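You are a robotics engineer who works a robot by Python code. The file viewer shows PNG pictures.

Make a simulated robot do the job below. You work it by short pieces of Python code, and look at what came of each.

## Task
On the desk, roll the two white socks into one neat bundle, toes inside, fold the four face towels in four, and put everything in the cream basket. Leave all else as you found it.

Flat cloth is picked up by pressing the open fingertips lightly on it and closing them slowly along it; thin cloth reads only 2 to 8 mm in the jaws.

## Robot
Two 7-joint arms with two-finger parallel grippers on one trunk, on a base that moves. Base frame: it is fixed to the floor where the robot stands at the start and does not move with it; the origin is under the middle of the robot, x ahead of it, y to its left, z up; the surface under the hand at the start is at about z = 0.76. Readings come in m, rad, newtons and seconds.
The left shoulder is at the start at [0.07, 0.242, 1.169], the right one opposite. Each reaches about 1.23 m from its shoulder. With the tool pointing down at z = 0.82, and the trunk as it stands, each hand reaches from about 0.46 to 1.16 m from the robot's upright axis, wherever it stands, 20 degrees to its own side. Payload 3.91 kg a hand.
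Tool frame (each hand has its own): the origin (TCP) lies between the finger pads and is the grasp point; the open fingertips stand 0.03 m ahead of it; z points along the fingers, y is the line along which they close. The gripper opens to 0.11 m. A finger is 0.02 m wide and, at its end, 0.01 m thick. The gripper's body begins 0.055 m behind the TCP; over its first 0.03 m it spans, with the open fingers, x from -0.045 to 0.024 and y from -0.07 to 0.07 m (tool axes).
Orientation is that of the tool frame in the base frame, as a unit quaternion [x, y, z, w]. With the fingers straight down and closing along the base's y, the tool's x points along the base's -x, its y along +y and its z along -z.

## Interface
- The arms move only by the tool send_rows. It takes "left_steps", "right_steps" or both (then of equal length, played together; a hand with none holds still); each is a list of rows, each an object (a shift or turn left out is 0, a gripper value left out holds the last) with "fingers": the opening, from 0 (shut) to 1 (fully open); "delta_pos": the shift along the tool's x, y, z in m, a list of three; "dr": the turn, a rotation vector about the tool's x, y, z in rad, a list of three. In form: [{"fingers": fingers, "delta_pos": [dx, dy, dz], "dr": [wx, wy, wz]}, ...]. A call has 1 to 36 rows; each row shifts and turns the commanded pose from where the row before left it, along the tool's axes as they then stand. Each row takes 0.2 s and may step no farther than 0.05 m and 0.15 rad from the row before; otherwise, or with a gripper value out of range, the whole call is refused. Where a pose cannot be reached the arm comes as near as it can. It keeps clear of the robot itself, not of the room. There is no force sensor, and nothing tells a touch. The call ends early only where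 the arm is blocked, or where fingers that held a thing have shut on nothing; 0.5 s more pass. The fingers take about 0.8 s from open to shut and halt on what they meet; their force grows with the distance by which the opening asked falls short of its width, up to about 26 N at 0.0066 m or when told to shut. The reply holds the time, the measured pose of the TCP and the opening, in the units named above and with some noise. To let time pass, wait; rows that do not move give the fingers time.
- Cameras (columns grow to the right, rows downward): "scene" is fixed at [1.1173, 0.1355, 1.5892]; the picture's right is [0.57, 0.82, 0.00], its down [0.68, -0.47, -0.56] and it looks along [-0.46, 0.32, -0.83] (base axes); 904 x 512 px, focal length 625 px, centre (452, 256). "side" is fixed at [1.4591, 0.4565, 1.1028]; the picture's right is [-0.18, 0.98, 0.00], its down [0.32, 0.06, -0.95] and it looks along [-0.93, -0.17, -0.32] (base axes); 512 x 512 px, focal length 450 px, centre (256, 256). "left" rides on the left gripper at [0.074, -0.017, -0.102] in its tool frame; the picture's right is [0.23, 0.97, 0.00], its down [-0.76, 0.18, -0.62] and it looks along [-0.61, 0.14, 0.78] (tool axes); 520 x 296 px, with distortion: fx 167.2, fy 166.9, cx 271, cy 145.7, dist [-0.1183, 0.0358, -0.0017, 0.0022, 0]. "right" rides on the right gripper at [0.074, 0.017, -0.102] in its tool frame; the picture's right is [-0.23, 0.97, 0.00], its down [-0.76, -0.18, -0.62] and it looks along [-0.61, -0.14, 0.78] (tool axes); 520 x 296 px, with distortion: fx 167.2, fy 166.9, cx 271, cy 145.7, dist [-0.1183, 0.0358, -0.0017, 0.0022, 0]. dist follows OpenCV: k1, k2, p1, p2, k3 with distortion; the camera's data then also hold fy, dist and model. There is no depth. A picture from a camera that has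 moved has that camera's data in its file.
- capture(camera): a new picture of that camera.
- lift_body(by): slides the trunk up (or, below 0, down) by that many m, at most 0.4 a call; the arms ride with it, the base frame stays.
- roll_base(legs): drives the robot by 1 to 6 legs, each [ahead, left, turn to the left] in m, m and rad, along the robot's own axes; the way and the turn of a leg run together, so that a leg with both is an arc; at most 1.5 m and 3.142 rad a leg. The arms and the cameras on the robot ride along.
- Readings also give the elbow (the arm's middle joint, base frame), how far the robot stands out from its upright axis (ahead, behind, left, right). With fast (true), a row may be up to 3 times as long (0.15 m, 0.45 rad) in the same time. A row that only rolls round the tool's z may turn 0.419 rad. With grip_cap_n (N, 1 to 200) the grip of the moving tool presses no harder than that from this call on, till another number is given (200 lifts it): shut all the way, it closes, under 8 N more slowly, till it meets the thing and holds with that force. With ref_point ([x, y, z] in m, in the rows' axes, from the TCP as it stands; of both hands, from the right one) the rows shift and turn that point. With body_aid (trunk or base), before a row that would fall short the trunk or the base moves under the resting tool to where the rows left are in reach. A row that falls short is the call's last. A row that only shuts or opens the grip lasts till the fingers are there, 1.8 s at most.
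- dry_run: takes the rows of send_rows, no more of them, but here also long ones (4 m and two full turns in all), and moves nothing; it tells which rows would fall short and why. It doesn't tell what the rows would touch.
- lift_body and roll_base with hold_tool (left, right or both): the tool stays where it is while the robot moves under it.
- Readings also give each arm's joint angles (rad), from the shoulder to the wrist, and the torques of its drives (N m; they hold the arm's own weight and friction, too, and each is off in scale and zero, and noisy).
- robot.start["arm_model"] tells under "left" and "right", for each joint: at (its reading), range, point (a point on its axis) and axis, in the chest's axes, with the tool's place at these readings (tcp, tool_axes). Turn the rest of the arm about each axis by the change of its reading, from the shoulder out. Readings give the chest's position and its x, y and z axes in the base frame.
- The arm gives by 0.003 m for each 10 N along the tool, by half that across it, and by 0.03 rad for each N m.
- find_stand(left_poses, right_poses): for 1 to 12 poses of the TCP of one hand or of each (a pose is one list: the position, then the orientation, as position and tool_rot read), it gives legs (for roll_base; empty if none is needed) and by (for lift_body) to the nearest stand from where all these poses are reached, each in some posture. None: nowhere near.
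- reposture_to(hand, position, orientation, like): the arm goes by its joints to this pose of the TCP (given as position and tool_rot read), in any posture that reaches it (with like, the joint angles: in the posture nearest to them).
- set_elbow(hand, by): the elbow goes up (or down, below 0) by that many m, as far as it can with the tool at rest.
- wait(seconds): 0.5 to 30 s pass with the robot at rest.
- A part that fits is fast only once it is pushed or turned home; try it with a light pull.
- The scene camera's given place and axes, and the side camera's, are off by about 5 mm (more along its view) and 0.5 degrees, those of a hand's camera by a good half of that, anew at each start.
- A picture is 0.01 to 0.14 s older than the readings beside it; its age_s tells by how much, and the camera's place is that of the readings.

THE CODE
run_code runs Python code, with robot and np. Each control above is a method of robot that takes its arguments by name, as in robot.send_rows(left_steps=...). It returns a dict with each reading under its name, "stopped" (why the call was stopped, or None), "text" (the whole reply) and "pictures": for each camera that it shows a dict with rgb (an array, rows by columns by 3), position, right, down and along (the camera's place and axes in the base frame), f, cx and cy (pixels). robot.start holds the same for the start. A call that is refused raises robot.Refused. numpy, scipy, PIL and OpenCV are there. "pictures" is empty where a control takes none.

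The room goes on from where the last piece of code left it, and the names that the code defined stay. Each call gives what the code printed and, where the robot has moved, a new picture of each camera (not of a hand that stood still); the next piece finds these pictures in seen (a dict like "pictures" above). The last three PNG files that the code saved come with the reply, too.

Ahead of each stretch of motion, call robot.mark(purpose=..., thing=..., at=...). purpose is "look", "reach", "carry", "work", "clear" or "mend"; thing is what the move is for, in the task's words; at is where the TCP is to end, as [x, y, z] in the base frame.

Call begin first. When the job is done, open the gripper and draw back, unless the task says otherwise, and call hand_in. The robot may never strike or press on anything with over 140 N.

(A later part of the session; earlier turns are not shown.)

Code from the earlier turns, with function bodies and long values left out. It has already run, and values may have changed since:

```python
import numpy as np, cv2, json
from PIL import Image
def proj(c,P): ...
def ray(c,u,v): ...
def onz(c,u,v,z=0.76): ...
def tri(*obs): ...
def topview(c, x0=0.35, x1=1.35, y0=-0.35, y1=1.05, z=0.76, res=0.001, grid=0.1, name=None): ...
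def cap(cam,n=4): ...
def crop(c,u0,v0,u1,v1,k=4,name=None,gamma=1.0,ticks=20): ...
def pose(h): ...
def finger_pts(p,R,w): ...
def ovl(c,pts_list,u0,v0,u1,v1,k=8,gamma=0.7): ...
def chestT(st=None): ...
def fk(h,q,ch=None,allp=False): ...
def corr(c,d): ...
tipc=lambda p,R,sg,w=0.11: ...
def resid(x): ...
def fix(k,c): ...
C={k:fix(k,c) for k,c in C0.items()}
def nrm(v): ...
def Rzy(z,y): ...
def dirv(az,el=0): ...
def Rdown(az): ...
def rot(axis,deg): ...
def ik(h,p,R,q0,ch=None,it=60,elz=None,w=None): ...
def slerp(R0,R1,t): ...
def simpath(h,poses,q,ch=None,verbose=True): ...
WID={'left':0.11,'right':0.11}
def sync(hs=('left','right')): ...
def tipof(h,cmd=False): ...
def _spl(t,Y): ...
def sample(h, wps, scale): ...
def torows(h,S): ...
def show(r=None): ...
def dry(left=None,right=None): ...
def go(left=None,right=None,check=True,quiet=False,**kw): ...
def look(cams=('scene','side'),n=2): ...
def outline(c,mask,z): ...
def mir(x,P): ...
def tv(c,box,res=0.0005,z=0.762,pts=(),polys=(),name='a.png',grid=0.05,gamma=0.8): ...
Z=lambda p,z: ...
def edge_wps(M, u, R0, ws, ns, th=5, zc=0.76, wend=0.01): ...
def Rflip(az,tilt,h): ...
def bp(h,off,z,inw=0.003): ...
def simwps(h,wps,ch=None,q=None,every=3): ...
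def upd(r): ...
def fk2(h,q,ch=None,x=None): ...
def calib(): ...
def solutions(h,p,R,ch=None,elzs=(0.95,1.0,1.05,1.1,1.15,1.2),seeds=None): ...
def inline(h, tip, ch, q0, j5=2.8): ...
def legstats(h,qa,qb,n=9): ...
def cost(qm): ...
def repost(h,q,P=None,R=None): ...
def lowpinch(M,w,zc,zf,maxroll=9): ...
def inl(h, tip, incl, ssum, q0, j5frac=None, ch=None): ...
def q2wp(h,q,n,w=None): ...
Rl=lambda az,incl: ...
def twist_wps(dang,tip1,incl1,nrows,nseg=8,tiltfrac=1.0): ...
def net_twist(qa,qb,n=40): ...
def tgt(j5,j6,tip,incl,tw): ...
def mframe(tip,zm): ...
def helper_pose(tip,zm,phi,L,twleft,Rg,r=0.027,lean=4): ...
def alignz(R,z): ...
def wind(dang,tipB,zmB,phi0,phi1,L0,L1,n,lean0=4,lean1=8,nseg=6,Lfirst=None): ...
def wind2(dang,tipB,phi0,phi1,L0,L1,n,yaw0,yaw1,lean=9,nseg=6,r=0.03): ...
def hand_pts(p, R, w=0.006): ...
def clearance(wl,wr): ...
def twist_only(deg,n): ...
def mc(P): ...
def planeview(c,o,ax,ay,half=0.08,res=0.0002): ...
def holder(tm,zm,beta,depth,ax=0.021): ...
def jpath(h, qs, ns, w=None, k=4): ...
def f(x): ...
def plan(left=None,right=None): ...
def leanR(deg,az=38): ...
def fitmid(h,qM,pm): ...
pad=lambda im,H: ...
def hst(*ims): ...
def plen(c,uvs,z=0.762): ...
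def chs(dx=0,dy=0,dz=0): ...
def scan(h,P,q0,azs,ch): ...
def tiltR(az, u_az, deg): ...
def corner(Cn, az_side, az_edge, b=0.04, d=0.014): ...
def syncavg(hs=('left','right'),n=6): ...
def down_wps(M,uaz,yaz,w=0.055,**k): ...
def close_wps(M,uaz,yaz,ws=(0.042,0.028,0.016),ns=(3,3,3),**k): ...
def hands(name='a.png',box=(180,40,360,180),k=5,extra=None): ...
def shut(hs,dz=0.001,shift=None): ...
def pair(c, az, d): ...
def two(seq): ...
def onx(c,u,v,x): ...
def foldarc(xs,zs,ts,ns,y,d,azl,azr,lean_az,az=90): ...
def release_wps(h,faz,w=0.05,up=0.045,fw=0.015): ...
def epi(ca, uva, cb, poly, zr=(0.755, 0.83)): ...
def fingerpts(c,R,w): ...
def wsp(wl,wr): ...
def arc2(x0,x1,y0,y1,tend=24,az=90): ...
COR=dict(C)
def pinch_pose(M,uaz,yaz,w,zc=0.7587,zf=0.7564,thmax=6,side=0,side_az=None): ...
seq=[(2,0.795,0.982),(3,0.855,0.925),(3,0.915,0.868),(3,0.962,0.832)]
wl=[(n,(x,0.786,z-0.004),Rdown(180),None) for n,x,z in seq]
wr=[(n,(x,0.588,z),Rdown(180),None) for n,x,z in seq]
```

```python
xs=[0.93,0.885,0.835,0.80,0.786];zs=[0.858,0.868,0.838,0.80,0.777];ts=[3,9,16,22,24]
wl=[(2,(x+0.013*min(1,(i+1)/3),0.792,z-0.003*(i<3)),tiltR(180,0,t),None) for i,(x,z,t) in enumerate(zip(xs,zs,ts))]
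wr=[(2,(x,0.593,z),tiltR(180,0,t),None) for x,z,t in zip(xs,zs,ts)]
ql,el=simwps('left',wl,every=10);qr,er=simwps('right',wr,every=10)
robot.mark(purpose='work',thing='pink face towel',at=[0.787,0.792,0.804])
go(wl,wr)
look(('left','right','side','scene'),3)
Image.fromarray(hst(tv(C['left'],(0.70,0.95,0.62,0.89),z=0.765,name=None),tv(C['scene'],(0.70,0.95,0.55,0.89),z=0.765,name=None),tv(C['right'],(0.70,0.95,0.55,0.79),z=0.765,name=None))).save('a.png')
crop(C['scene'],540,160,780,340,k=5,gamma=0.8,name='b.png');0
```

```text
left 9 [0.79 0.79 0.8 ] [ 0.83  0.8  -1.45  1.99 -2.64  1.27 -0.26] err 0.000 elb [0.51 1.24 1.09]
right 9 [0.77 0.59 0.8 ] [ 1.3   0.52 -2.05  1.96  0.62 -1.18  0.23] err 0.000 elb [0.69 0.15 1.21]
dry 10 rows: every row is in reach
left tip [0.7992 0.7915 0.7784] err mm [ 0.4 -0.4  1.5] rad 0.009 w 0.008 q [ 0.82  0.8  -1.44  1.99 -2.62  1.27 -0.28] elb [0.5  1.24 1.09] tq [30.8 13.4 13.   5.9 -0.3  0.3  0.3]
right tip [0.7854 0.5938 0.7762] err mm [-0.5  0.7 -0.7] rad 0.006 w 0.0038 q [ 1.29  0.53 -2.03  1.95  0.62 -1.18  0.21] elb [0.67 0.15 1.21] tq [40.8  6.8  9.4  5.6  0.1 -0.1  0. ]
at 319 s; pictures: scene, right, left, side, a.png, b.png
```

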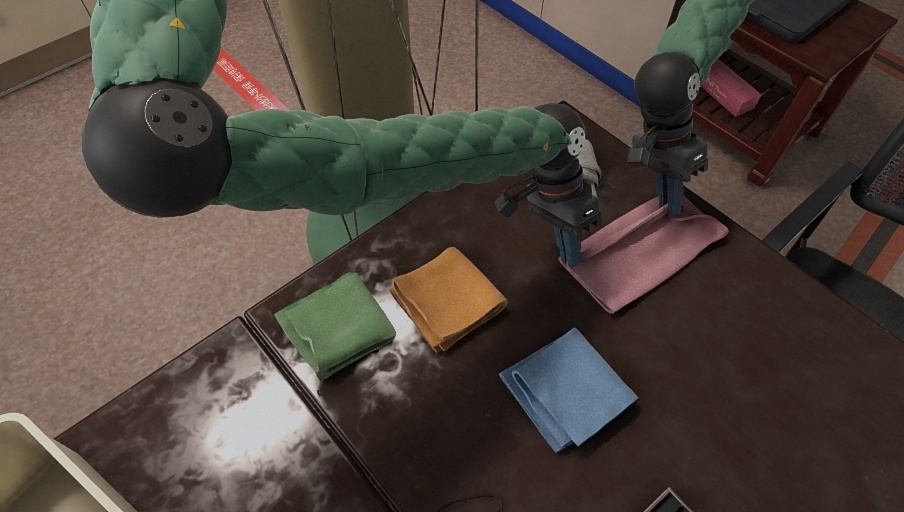

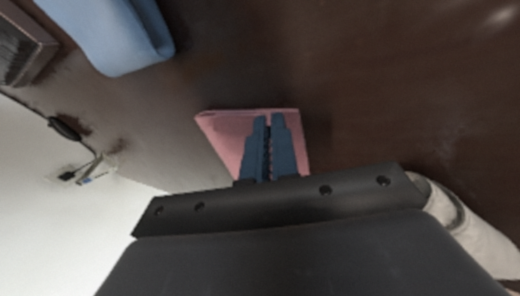

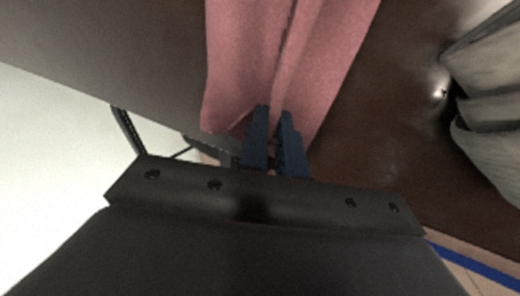

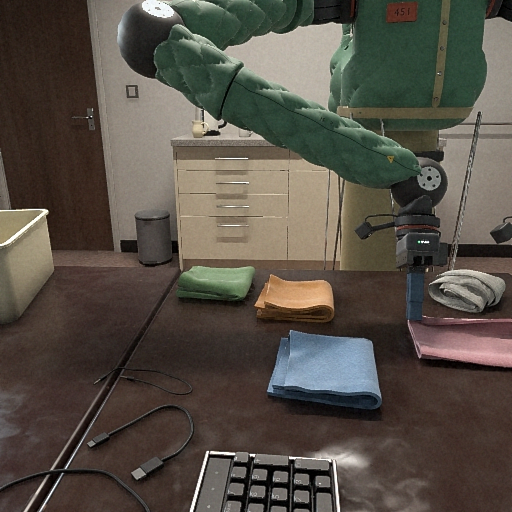

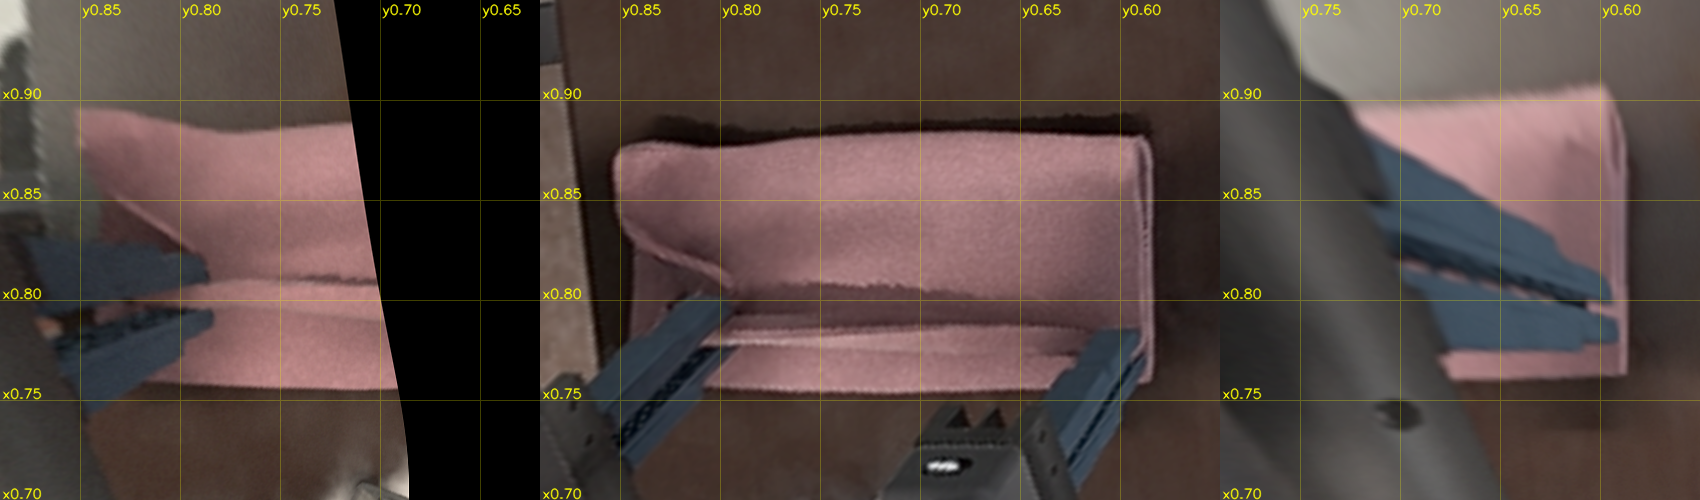

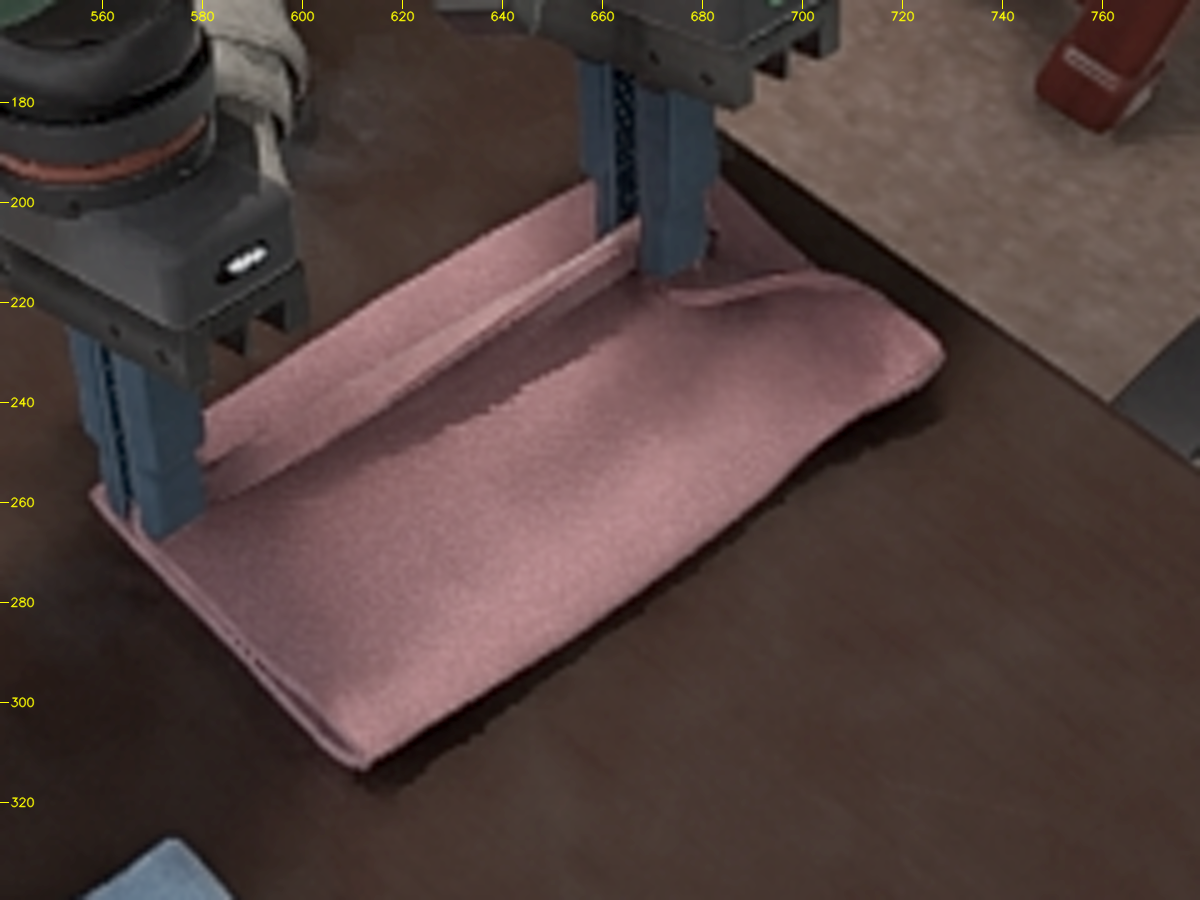

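```python
robot.mark(purpose='clear',thing='pink face towel',at=[0.76,0.79,0.85])
WID['left']=0.012;WID['right']=0.012
wl=release_wps('left',180,w=0.05,up=0.045,fw=0.008);wr=release_wps('right',180,w=0.045,up=0.045,fw=0.008)
go(wl,wr)
look(('left','right','side','scene'),3)
Image.fromarray(hst(tv(C['left'],(0.70,0.95,0.62,0.89),z=0.768,name=None),tv(C['scene'],(0.70,0.95,0.55,0.89),z=0.768,name=None),tv(C['right'],(0.70,0.95,0.55,0.79),z=0.768,name=None))).save('a.png')
crop(C['scene'],540,160,780,340,k=5,gamma=0.8,name='b.png');0
```

```text
dry 6 rows: every row is in reach
left tip [0.7717 0.7922 0.8349] err mm [-0.1  0.3  0.4] rad 0.002 w 0.0497 q [ 0.84  0.84 -1.42  2.12 -2.6   1.36 -0.25] elb [0.49 1.25 1.11] tq [31.4 11.7 14.   8.  -0.5  0.   0.5]
right tip [0.7592 0.5932 0.8341] err mm [ 0.   0.1 -0.3] rad 0.002 w 0.0447 q [ 1.35  0.56 -2.02  2.08  0.66 -1.26  0.24] elb [0.67 0.13 1.24] tq [39.9  6.   9.8  5.2  0.1  0.  -0. ]
at 322 s; pictures: scene, right, left, side, a.png, b.png
```

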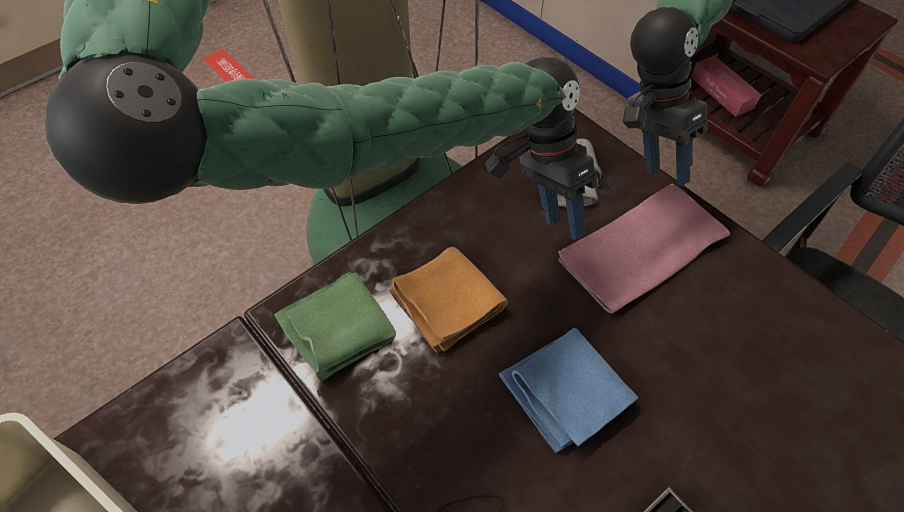

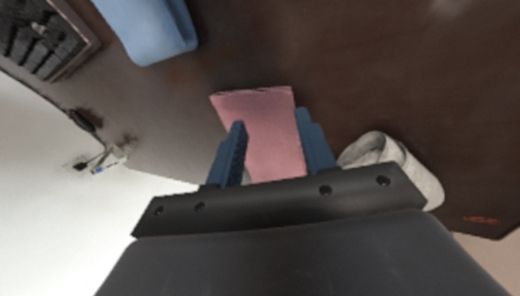

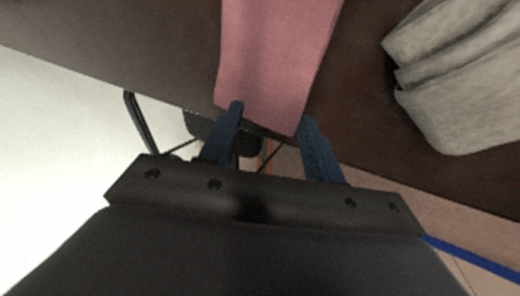

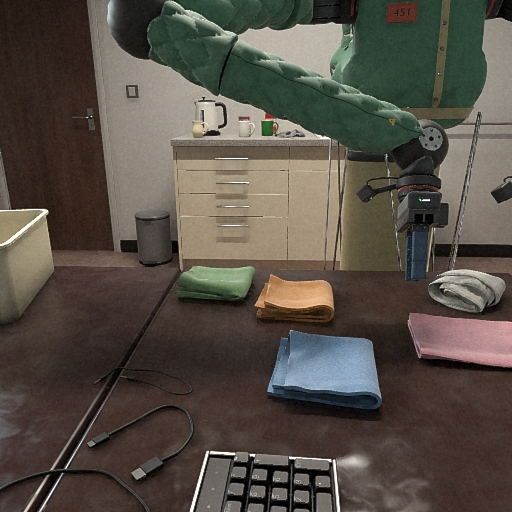

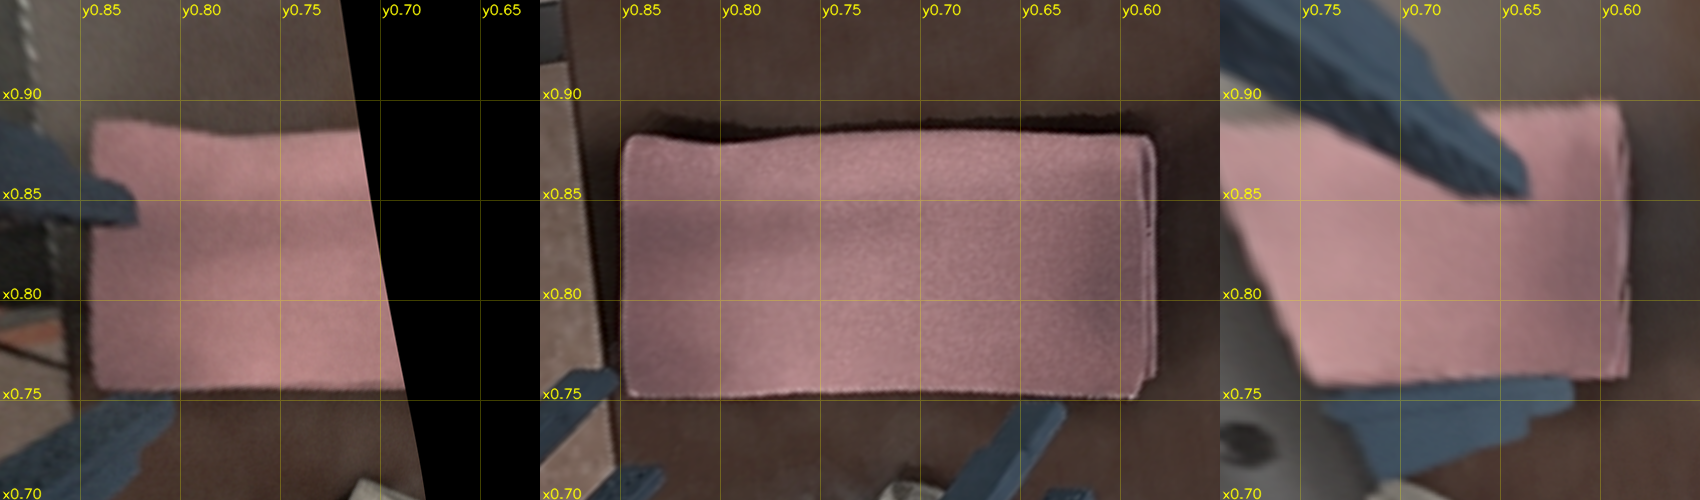

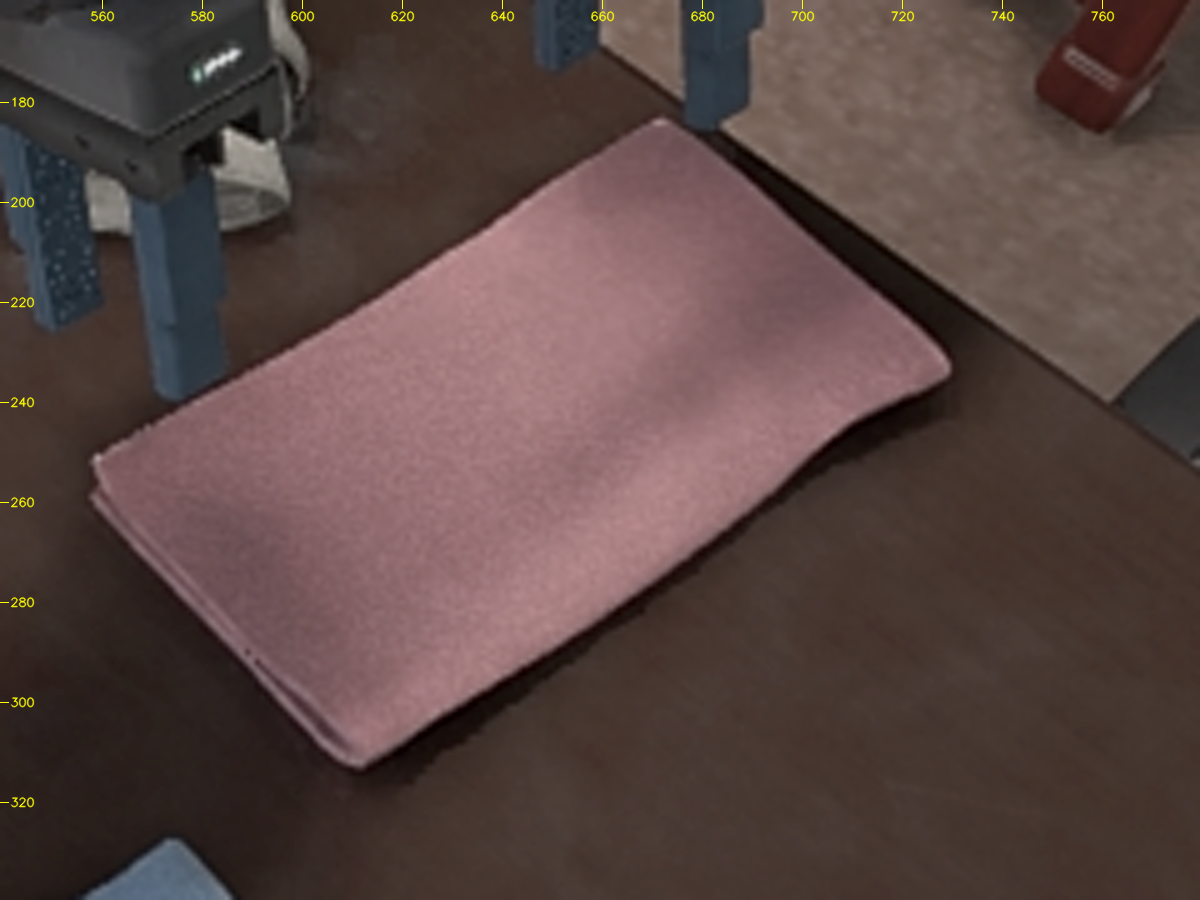

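```python
cs=COR['scene'];cd=COR['side']
Image.fromarray(hst(crop(cs,525,125,620,220,k=9,gamma=1.2,ticks=10),crop(cd,420,255,512,325,k=9,gamma=1.2,ticks=10))).save('a.png')
Image.fromarray(hst(crop(C['left'],360,0,520,180,k=5,gamma=0.9),crop(C['right'],320,110,470,230,k=6,gamma=0.9))).save('b.png')
tv(cs,(0.53,0.75,0.61,0.83),res=0.0003,z=0.78,grid=0.02,gamma=1.1,name='c.png');0
```

```text
at 322 s; pictures: a.png, b.png, c.png
```

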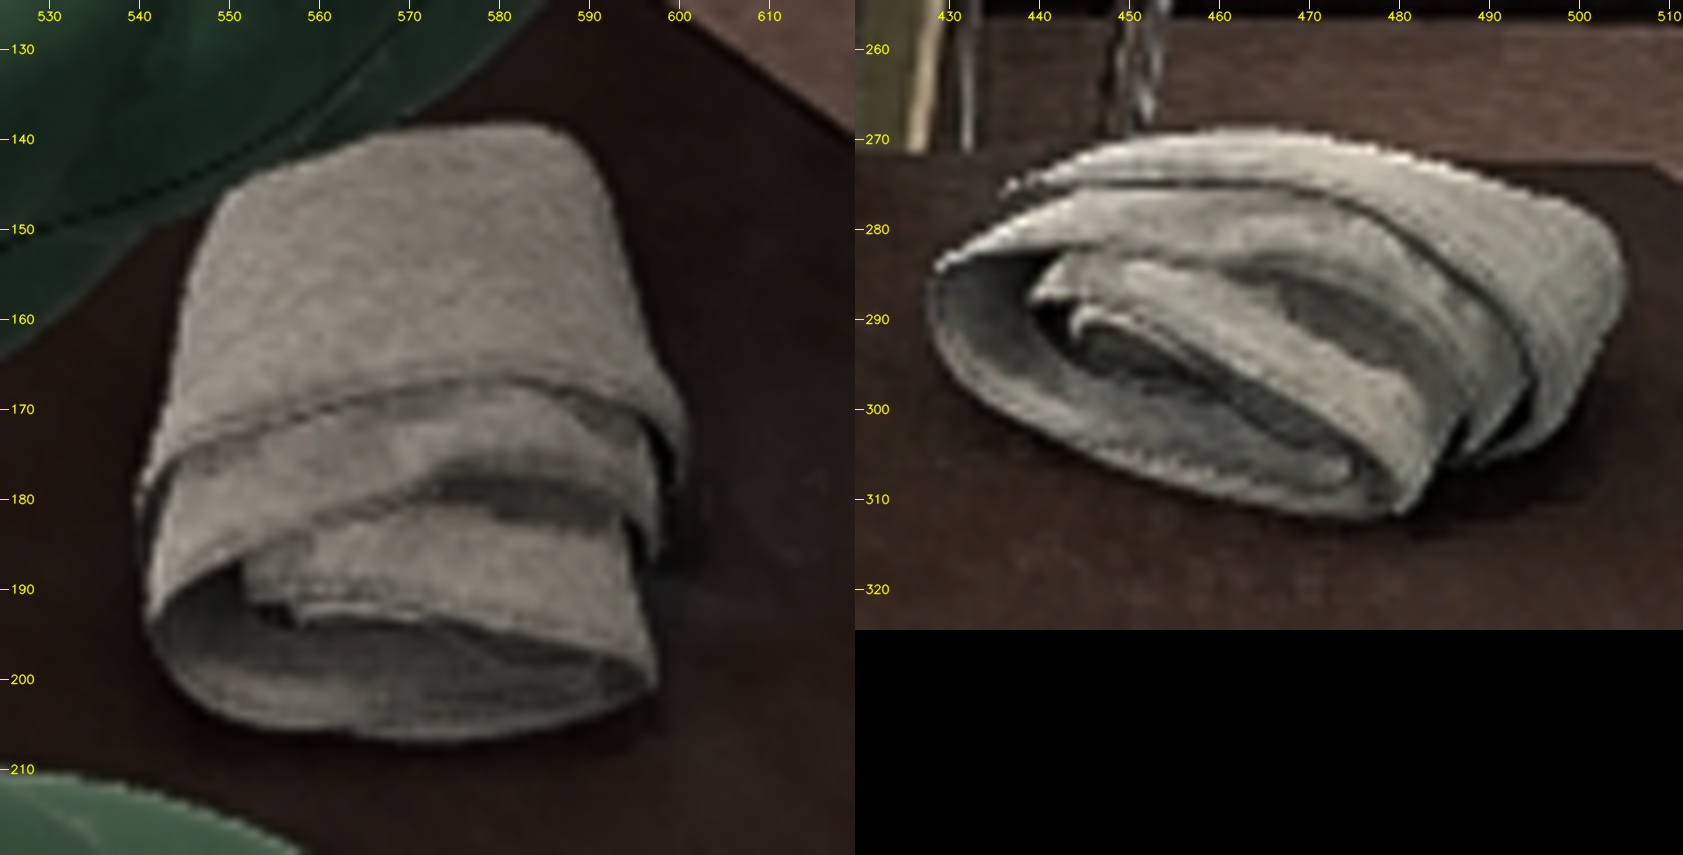

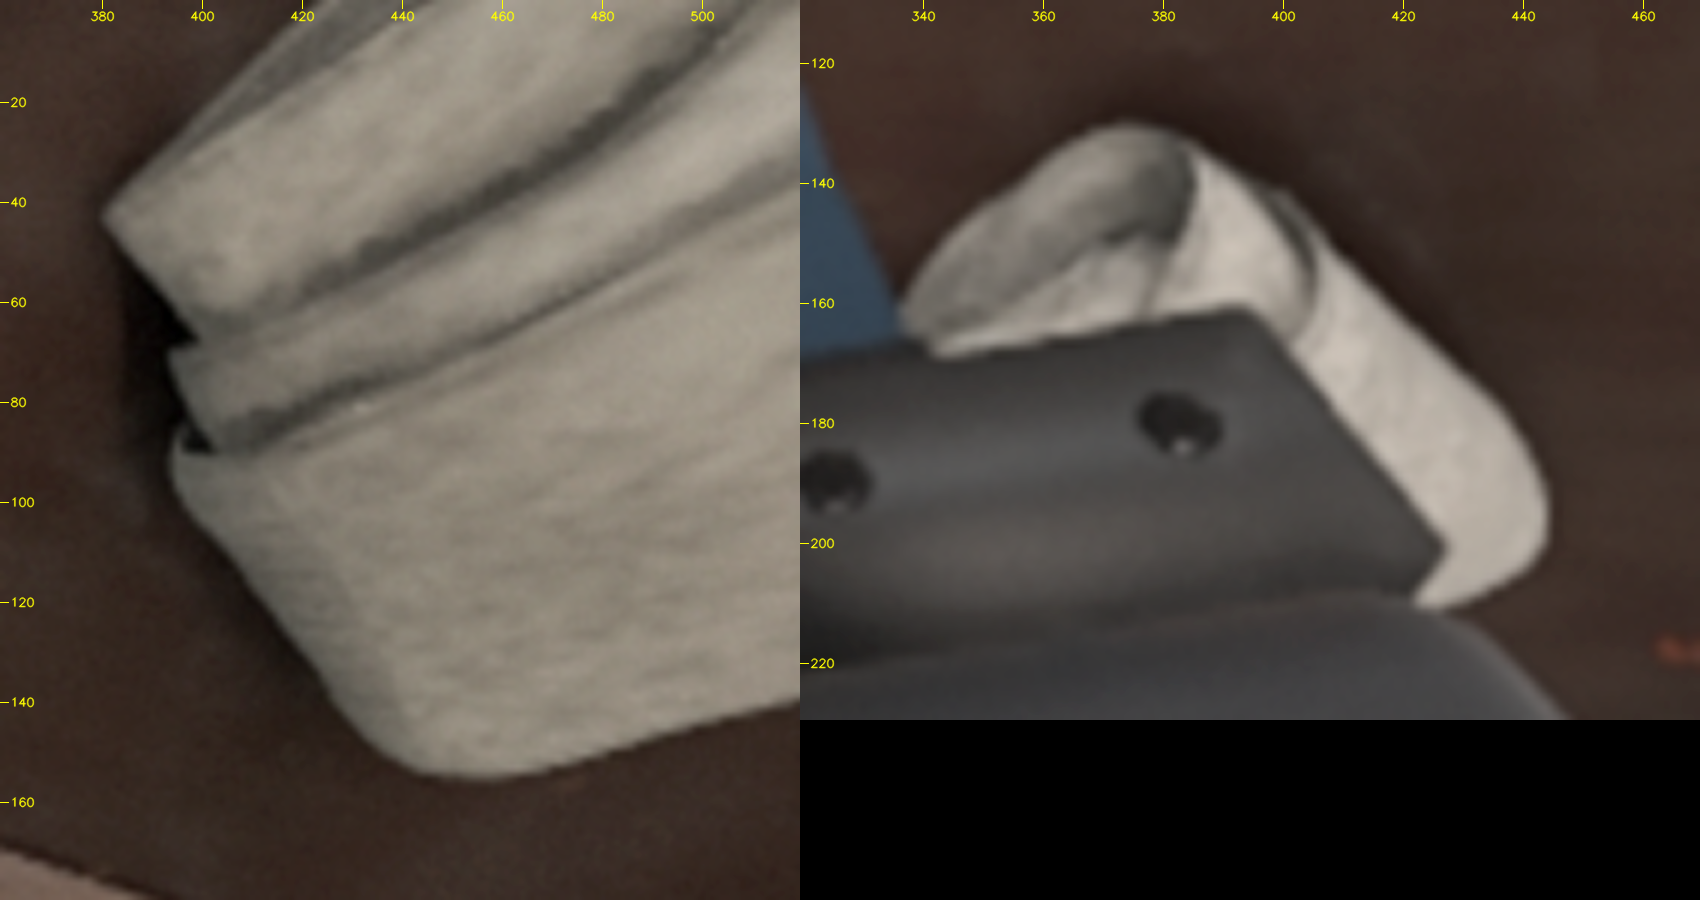

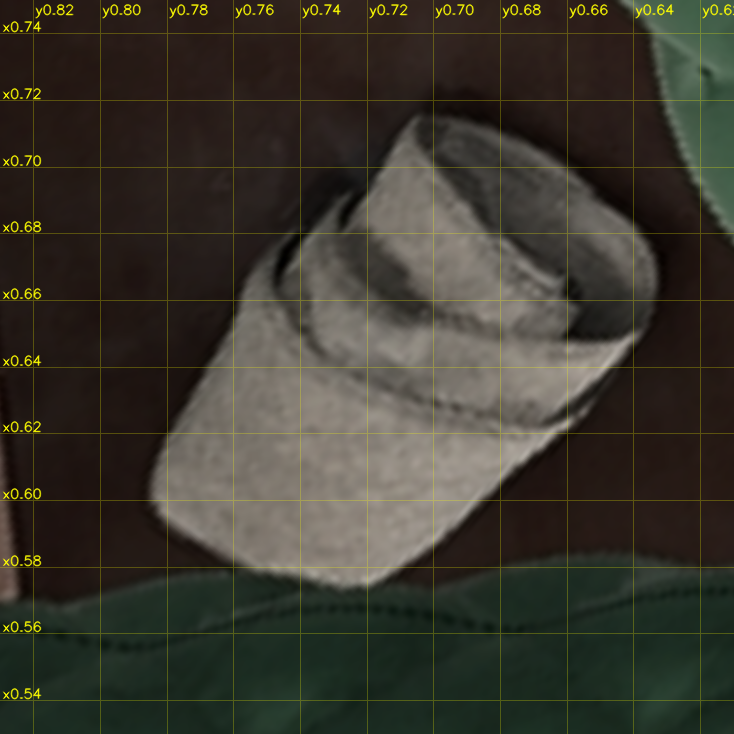

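```python
CP=dict(C);sync()
M2=np.array([0.819,0.585+0.042]);k2=dict(zc=0.7665,zf=0.7548,thmax=15)
c2,R2=pinch_pose(M2,270,270,0.058,**k2)
wr=[(9,c2+[0,0,0.03],R2,0.058),(3,c2+[0,0,0.001],R2,0.058)]
RLs=tiltR(48,-42,12)
wl=[(5,(0.68,0.83,0.89),Rdown(125),None),(7,(0.565,0.80,0.88),RLs,0.035)]
print(clearance(wl,wr));simwps('left',wl,every=3);simwps('right',wr,every=4);dry(wl,wr)
```

```text
[0.065 0.084 0.114 0.151 0.155 0.168 0.188 0.212 0.236 0.247 0.257 0.263]
left 2 [0.71 0.82 0.9 ] [ 0.99  0.94 -1.49  2.2  -2.25  1.35 -0.82] err 0.000 elb [0.5  1.29 1.17]
left 5 [0.66 0.83 0.92] [ 1.09  0.97 -1.59  2.27 -2.1   1.41 -1.4 ] err 0.000 elb [0.51 1.3  1.2 ]
left 8 [0.6  0.82 0.91] [ 1.1   1.   -1.72  2.4  -2.28  1.33 -1.91] err 0.000 elb [0.49 1.31 1.21]
left 11 [0.56 0.8  0.91] [ 1.12  1.02 -1.82  2.47 -2.4   1.24 -2.3 ] err 0.000 elb [0.49 1.32 1.21]
right 3 [0.78 0.59 0.85] [ 1.52  0.53 -2.2   1.97  0.89 -0.85 -0.57] err 0.000 elb [0.7  0.14 1.31]
right 7 [0.82 0.59 0.83] [ 1.65  0.38 -2.38  1.79  1.47 -0.61 -1.67] err 0.000 elb [0.73 0.22 1.37]
right 11 [0.82 0.59 0.79] [ 1.6   0.36 -2.39  1.73  1.48 -0.59 -1.74] err 0.000 elb [0.74 0.23 1.34]
dry 18 rows: every row is in reach
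at 322 s; pictures: scene, side
```

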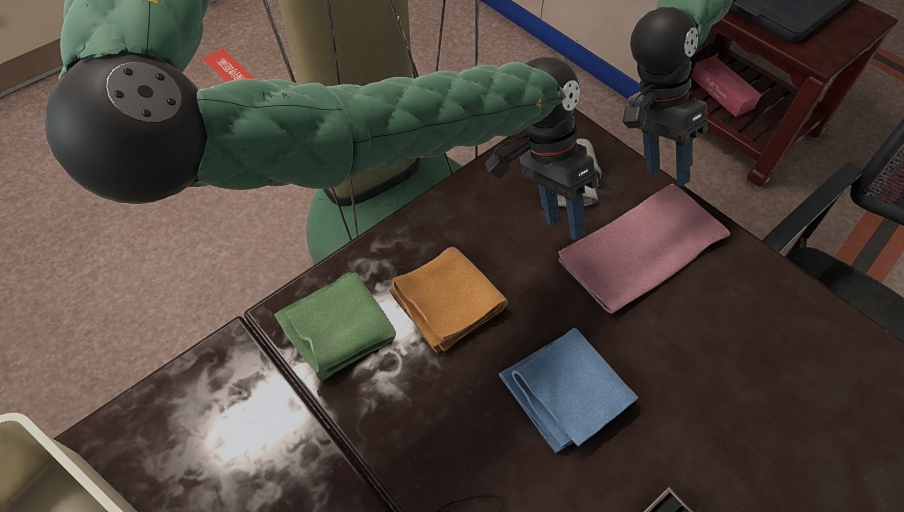

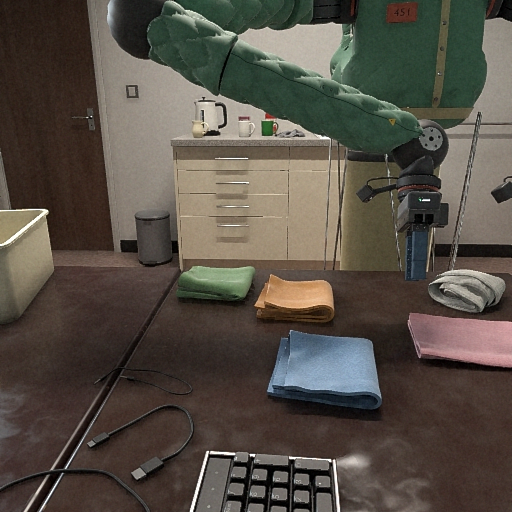

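```python
robot.mark(purpose='reach',thing='pink face towel',at=[float(a) for a in c2+[0,0,0.03]])
go(wl,wr,check=False)
look(('left','right','side','scene'),3)
Image.fromarray(hst(crop(C['right'],150,20,390,190,k=4,gamma=0.8,ticks=0),crop(C['side'],380,280,500,370,k=7,gamma=0.7))).save('a.png')
crop(C['left'],180,40,380,190,k=7,gamma=0.9,name='b.png');0
```

```text
left tip [0.5648 0.7995 0.88  ] err mm [-0.3 -0.6 -0. ] rad 0.007 w 0.0349 q [ 1.11  1.01 -1.82  2.47 -2.4   1.25 -2.3 ] elb [0.48 1.31 1.21] tq [25.5  9.8 10.6  7.8 -0.2 -0.2  0.4]
right tip [0.8195 0.5974 0.7661] err mm [ 0.5 -0.2  3.6] rad 0.011 w 0.0564 q [ 1.48  0.45 -2.21  1.73  1.38 -0.76 -1.78] elb [0.7  0.18 1.3 ] tq [40.   3.5  5.5 -0.2  0.3  0.3 -0.1]
at 326 s; pictures: scene, right, left, side, a.png, b.png
```

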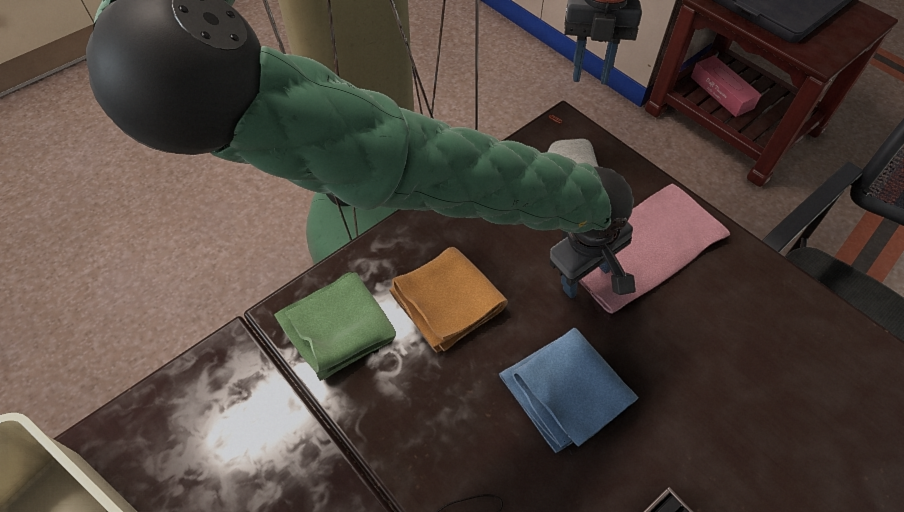

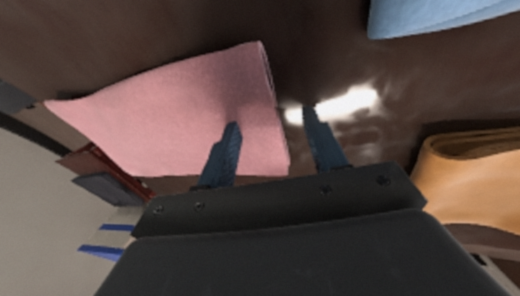

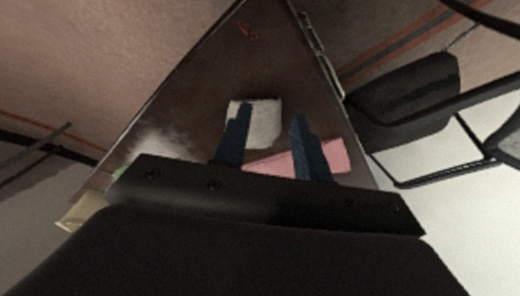

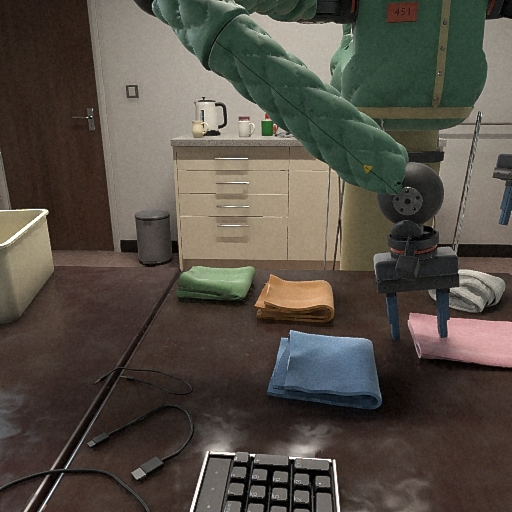

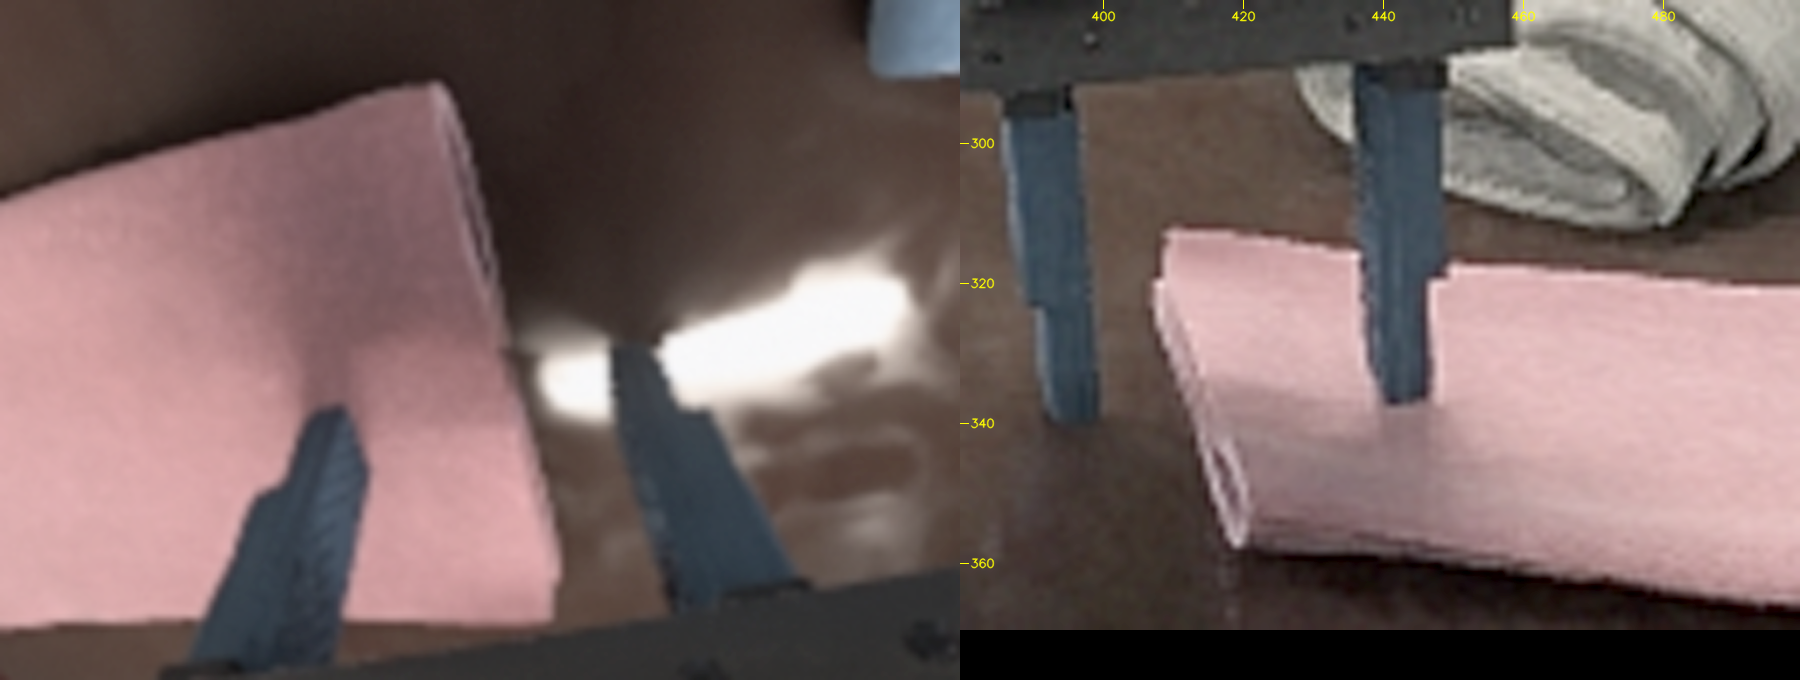

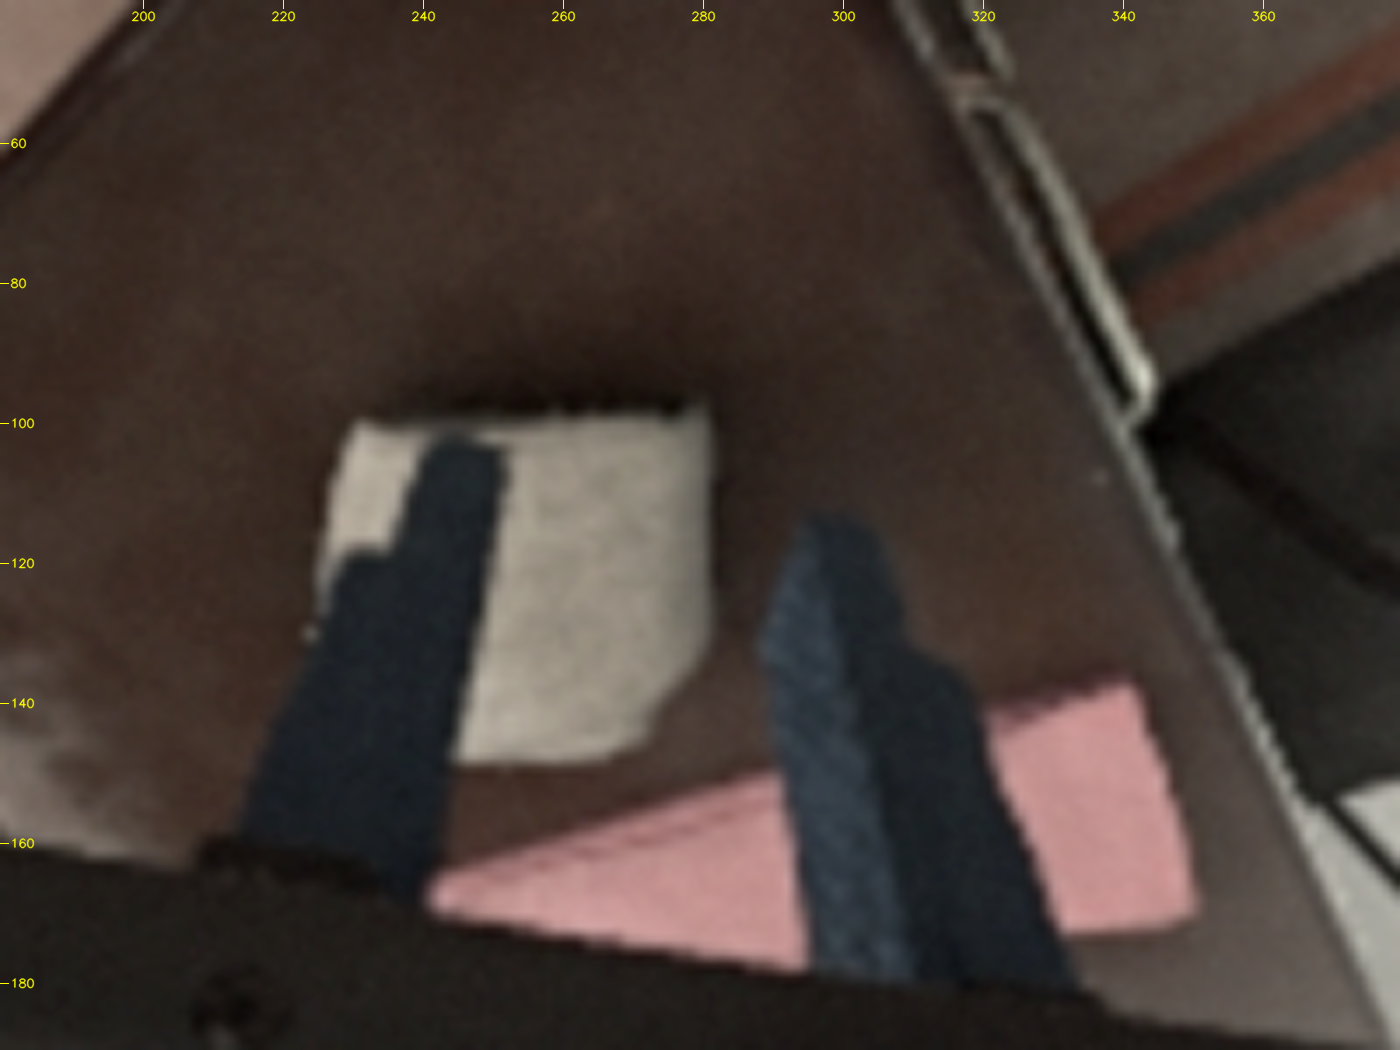

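```python
k2=dict(zc=0.7670,zf=0.7540,thmax=15)
wr=close_wps(M2,270,270,ws=(0.054,0.043,0.031,0.020),ns=(2,3,3,3),**k2)
try: go(None,wr)
except RuntimeError as e: print(e)
shut(('right',),dz=0.0,shift={'right':-0.005*dirv(270)})
look(('right','side'),2)
Image.fromarray(hst(crop(C['right'],150,20,390,190,k=4,gamma=0.8,ticks=0),crop(C['side'],380,280,500,370,k=7,gamma=0.7))).save('a.png')
y0=tipof('right')[1];y1=0.846-0.035;L=y1-y0;te=24
wr=[(n,(0.819,y,z),tiltR(270,270,t),None) for n,y,z,t in[(2,y0+0.013,0.80,-10),(3,y0+0.33*L,0.840,0),(2,(y0+y1)/2+0.01,0.848,te*0.35),(2,y1-0.043,0.834,te*0.62),(2,y1-0.012,0.808,te*0.88),(2,y1,0.790,te)]]
q,e=simwps('right',wr,every=4);print(e,clearance([(13,None,None,None)],wr))
p=np.array(wr[-1][1]);dry(None,wr+[(3,p+[0,0.018,0.008],tiltR(270,270,18),0.05),(3,p+[0.0,0.030,0.05],tiltR(270,270,6),0.05)])
```

```text
dry 11 rows: every row is in reach
left tip [0.565  0.7999 0.8801] err mm [-0.1 -0.2  0.1] rad 0.005 w 0.0349 q [ 1.11  1.02 -1.82  2.47 -2.4   1.25 -2.3 ] elb [0.48 1.31 1.21] tq [24.2 10.1 10.6  7.4 -0.3 -0.1  0.4]
right tip [0.8193 0.616  0.7649] err mm [ 0.3 -0.8  0.5] rad 0.006 w 0.0192 q [ 1.45  0.47 -2.17  1.73  1.39 -0.7  -1.81] elb [0.7  0.17 1.28] tq [43.4  1.1  8.8  1.4  0.2  1.1  0.1]
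left tip [0.5648 0.7997 0.8803] err mm [-0.3 -0.4  0.3] rad 0.005 w 0.0349 q [ 1.11  1.01 -1.82  2.47 -2.4   1.25 -2.29] elb [0.48 1.31 1.21] tq [25.5  9.7 11.   9.4 -0.3 -0.2  0.5]
right tip [0.8193 0.6223 0.7646] err mm [0.2 0.2 0.2] rad 0.004 w 0.0084 q [ 1.45  0.46 -2.17  1.72  1.39 -0.69 -1.81] elb [0.7  0.18 1.28] tq [44.   3.8  7.5  1.4  0.3  0.2 -0. ]
right 3 [0.82 0.66 0.86] [ 1.56  0.33 -2.16  1.74  1.44 -0.92 -1.68] err 0.000 elb [0.74 0.24 1.33]
right 7 [0.82 0.75 0.87] [ 1.58  0.07 -2.17  1.58  1.56 -1.18 -1.62] err 0.000 elb [0.76 0.38 1.34]
right 11 [0.82 0.82 0.83] [ 1.5  -0.13 -2.22  1.33  1.61 -1.33 -1.65] err 0.000 elb [0.74 0.49 1.3 ]
right 12 [0.82 0.82 0.82] [ 1.49 -0.15 -2.23  1.3   1.62 -1.34 -1.65] err 0.000 elb [0.74 0.5  1.29]
3.442699063874933e-06 [0.251 0.24  0.228 0.215 0.203 0.192 0.182 0.17  0.163 0.159 0.158 0.159
 0.16 ]
dry 19 rows: every row is in reach
at 330 s; pictures: scene, right, side, a.png
```

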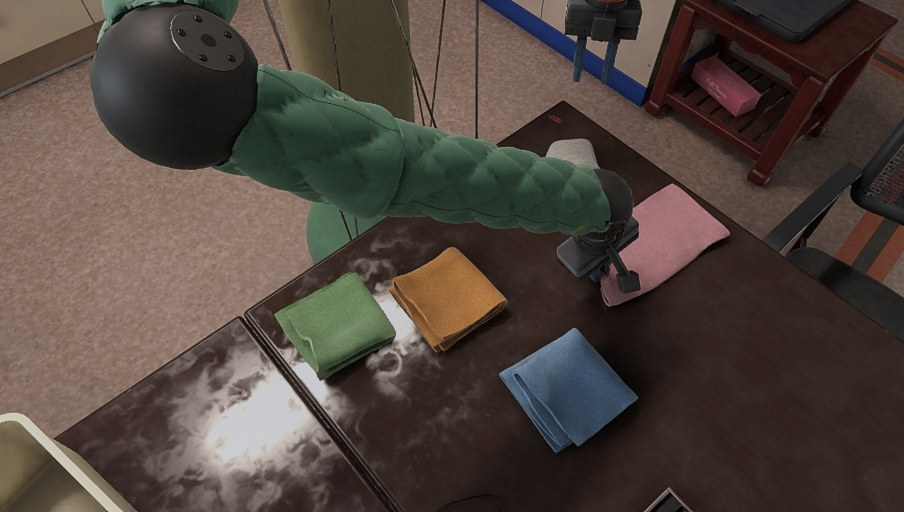

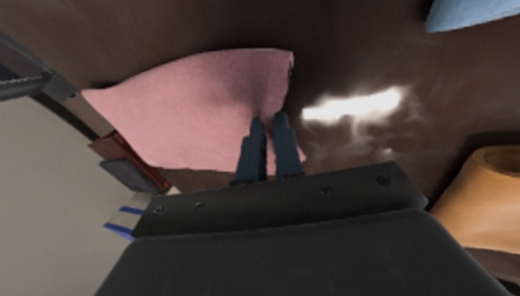

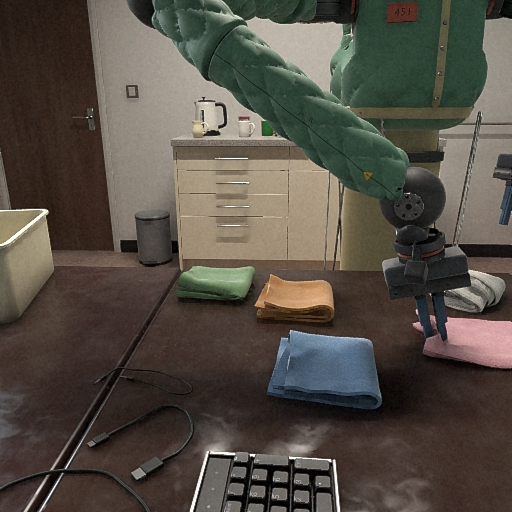

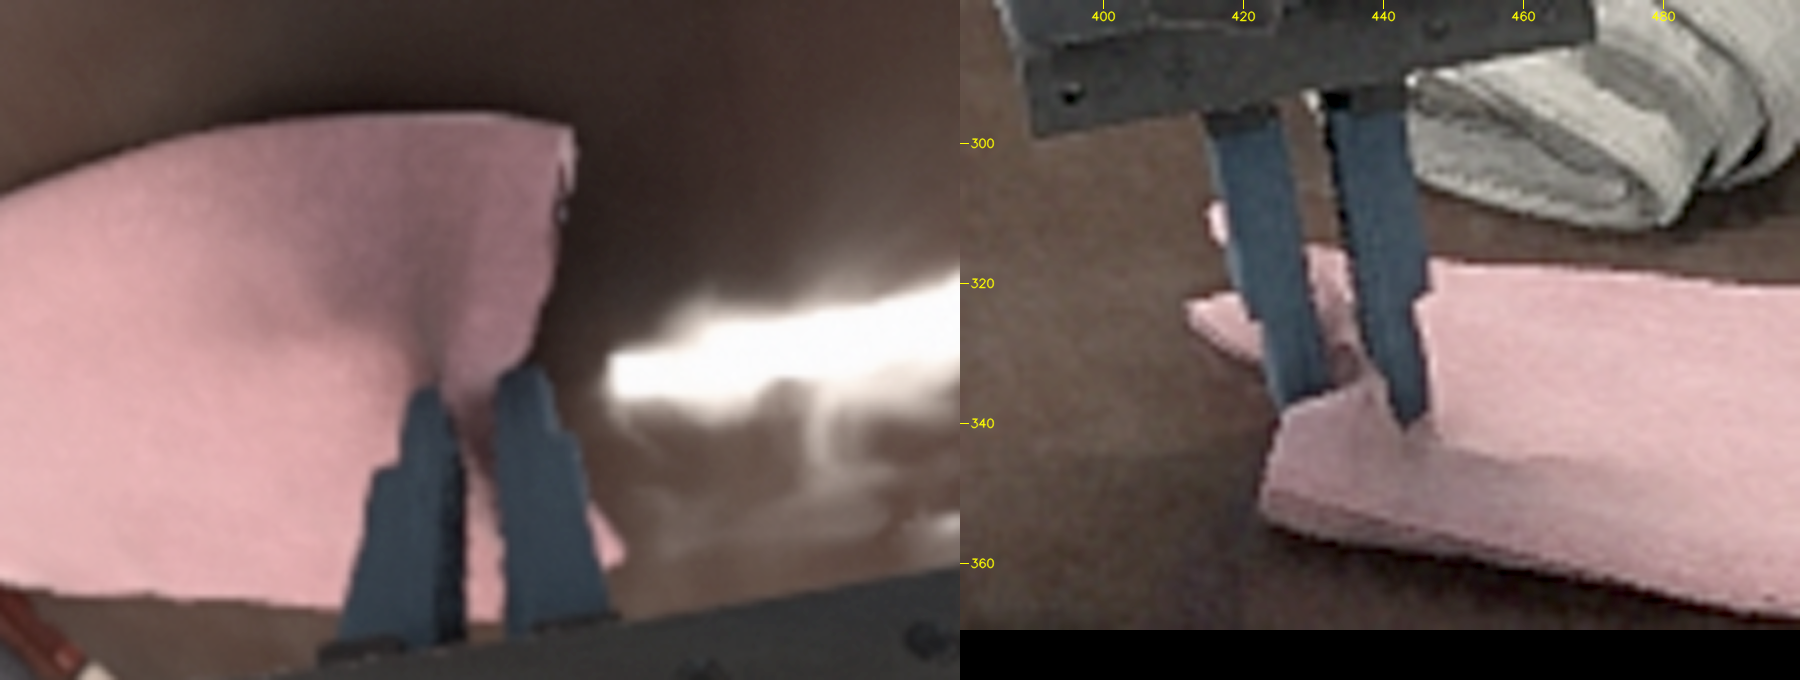

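```python
robot.mark(purpose='work',thing='pink face towel',at=[0.819,0.823,0.817])
go(None,wr)
look(('left','right','side','scene'),2)
Image.fromarray(hst(crop(C['right'],120,0,420,190,k=3,gamma=0.8,ticks=0),crop(C['scene'],600,160,780,300,k=5,gamma=0.8))).save('a.png')
Image.fromarray(hst(tv(C['right'],(0.70,0.93,0.66,0.89),z=0.775,name=None),tv(C['scene'],(0.70,0.93,0.66,0.89),z=0.775,name=None))).save('b.png')
```

```text
dry 13 rows: every row is in reach
left tip [0.565 0.8   0.88 ] err mm [-0.1 -0.1 -0. ] rad 0.005 w 0.0349 q [ 1.11  1.01 -1.82  2.47 -2.4   1.26 -2.29] elb [0.48 1.31 1.21] tq [25.1 10.1 10.1  8.1 -0.2  0.1  0.5]
right tip [0.8197 0.8104 0.7892] err mm [ 0.6 -0.6 -0.8] rad 0.006 w 0.008 q [ 1.44 -0.12 -2.15  1.31  1.54 -1.4  -1.64] elb [0.73 0.48 1.27] tq [48.6 -0.5  9.6 -2.8  0.4 -0.1 -0.2]
at 333 s; pictures: scene, right, side, a.png, b.png
```

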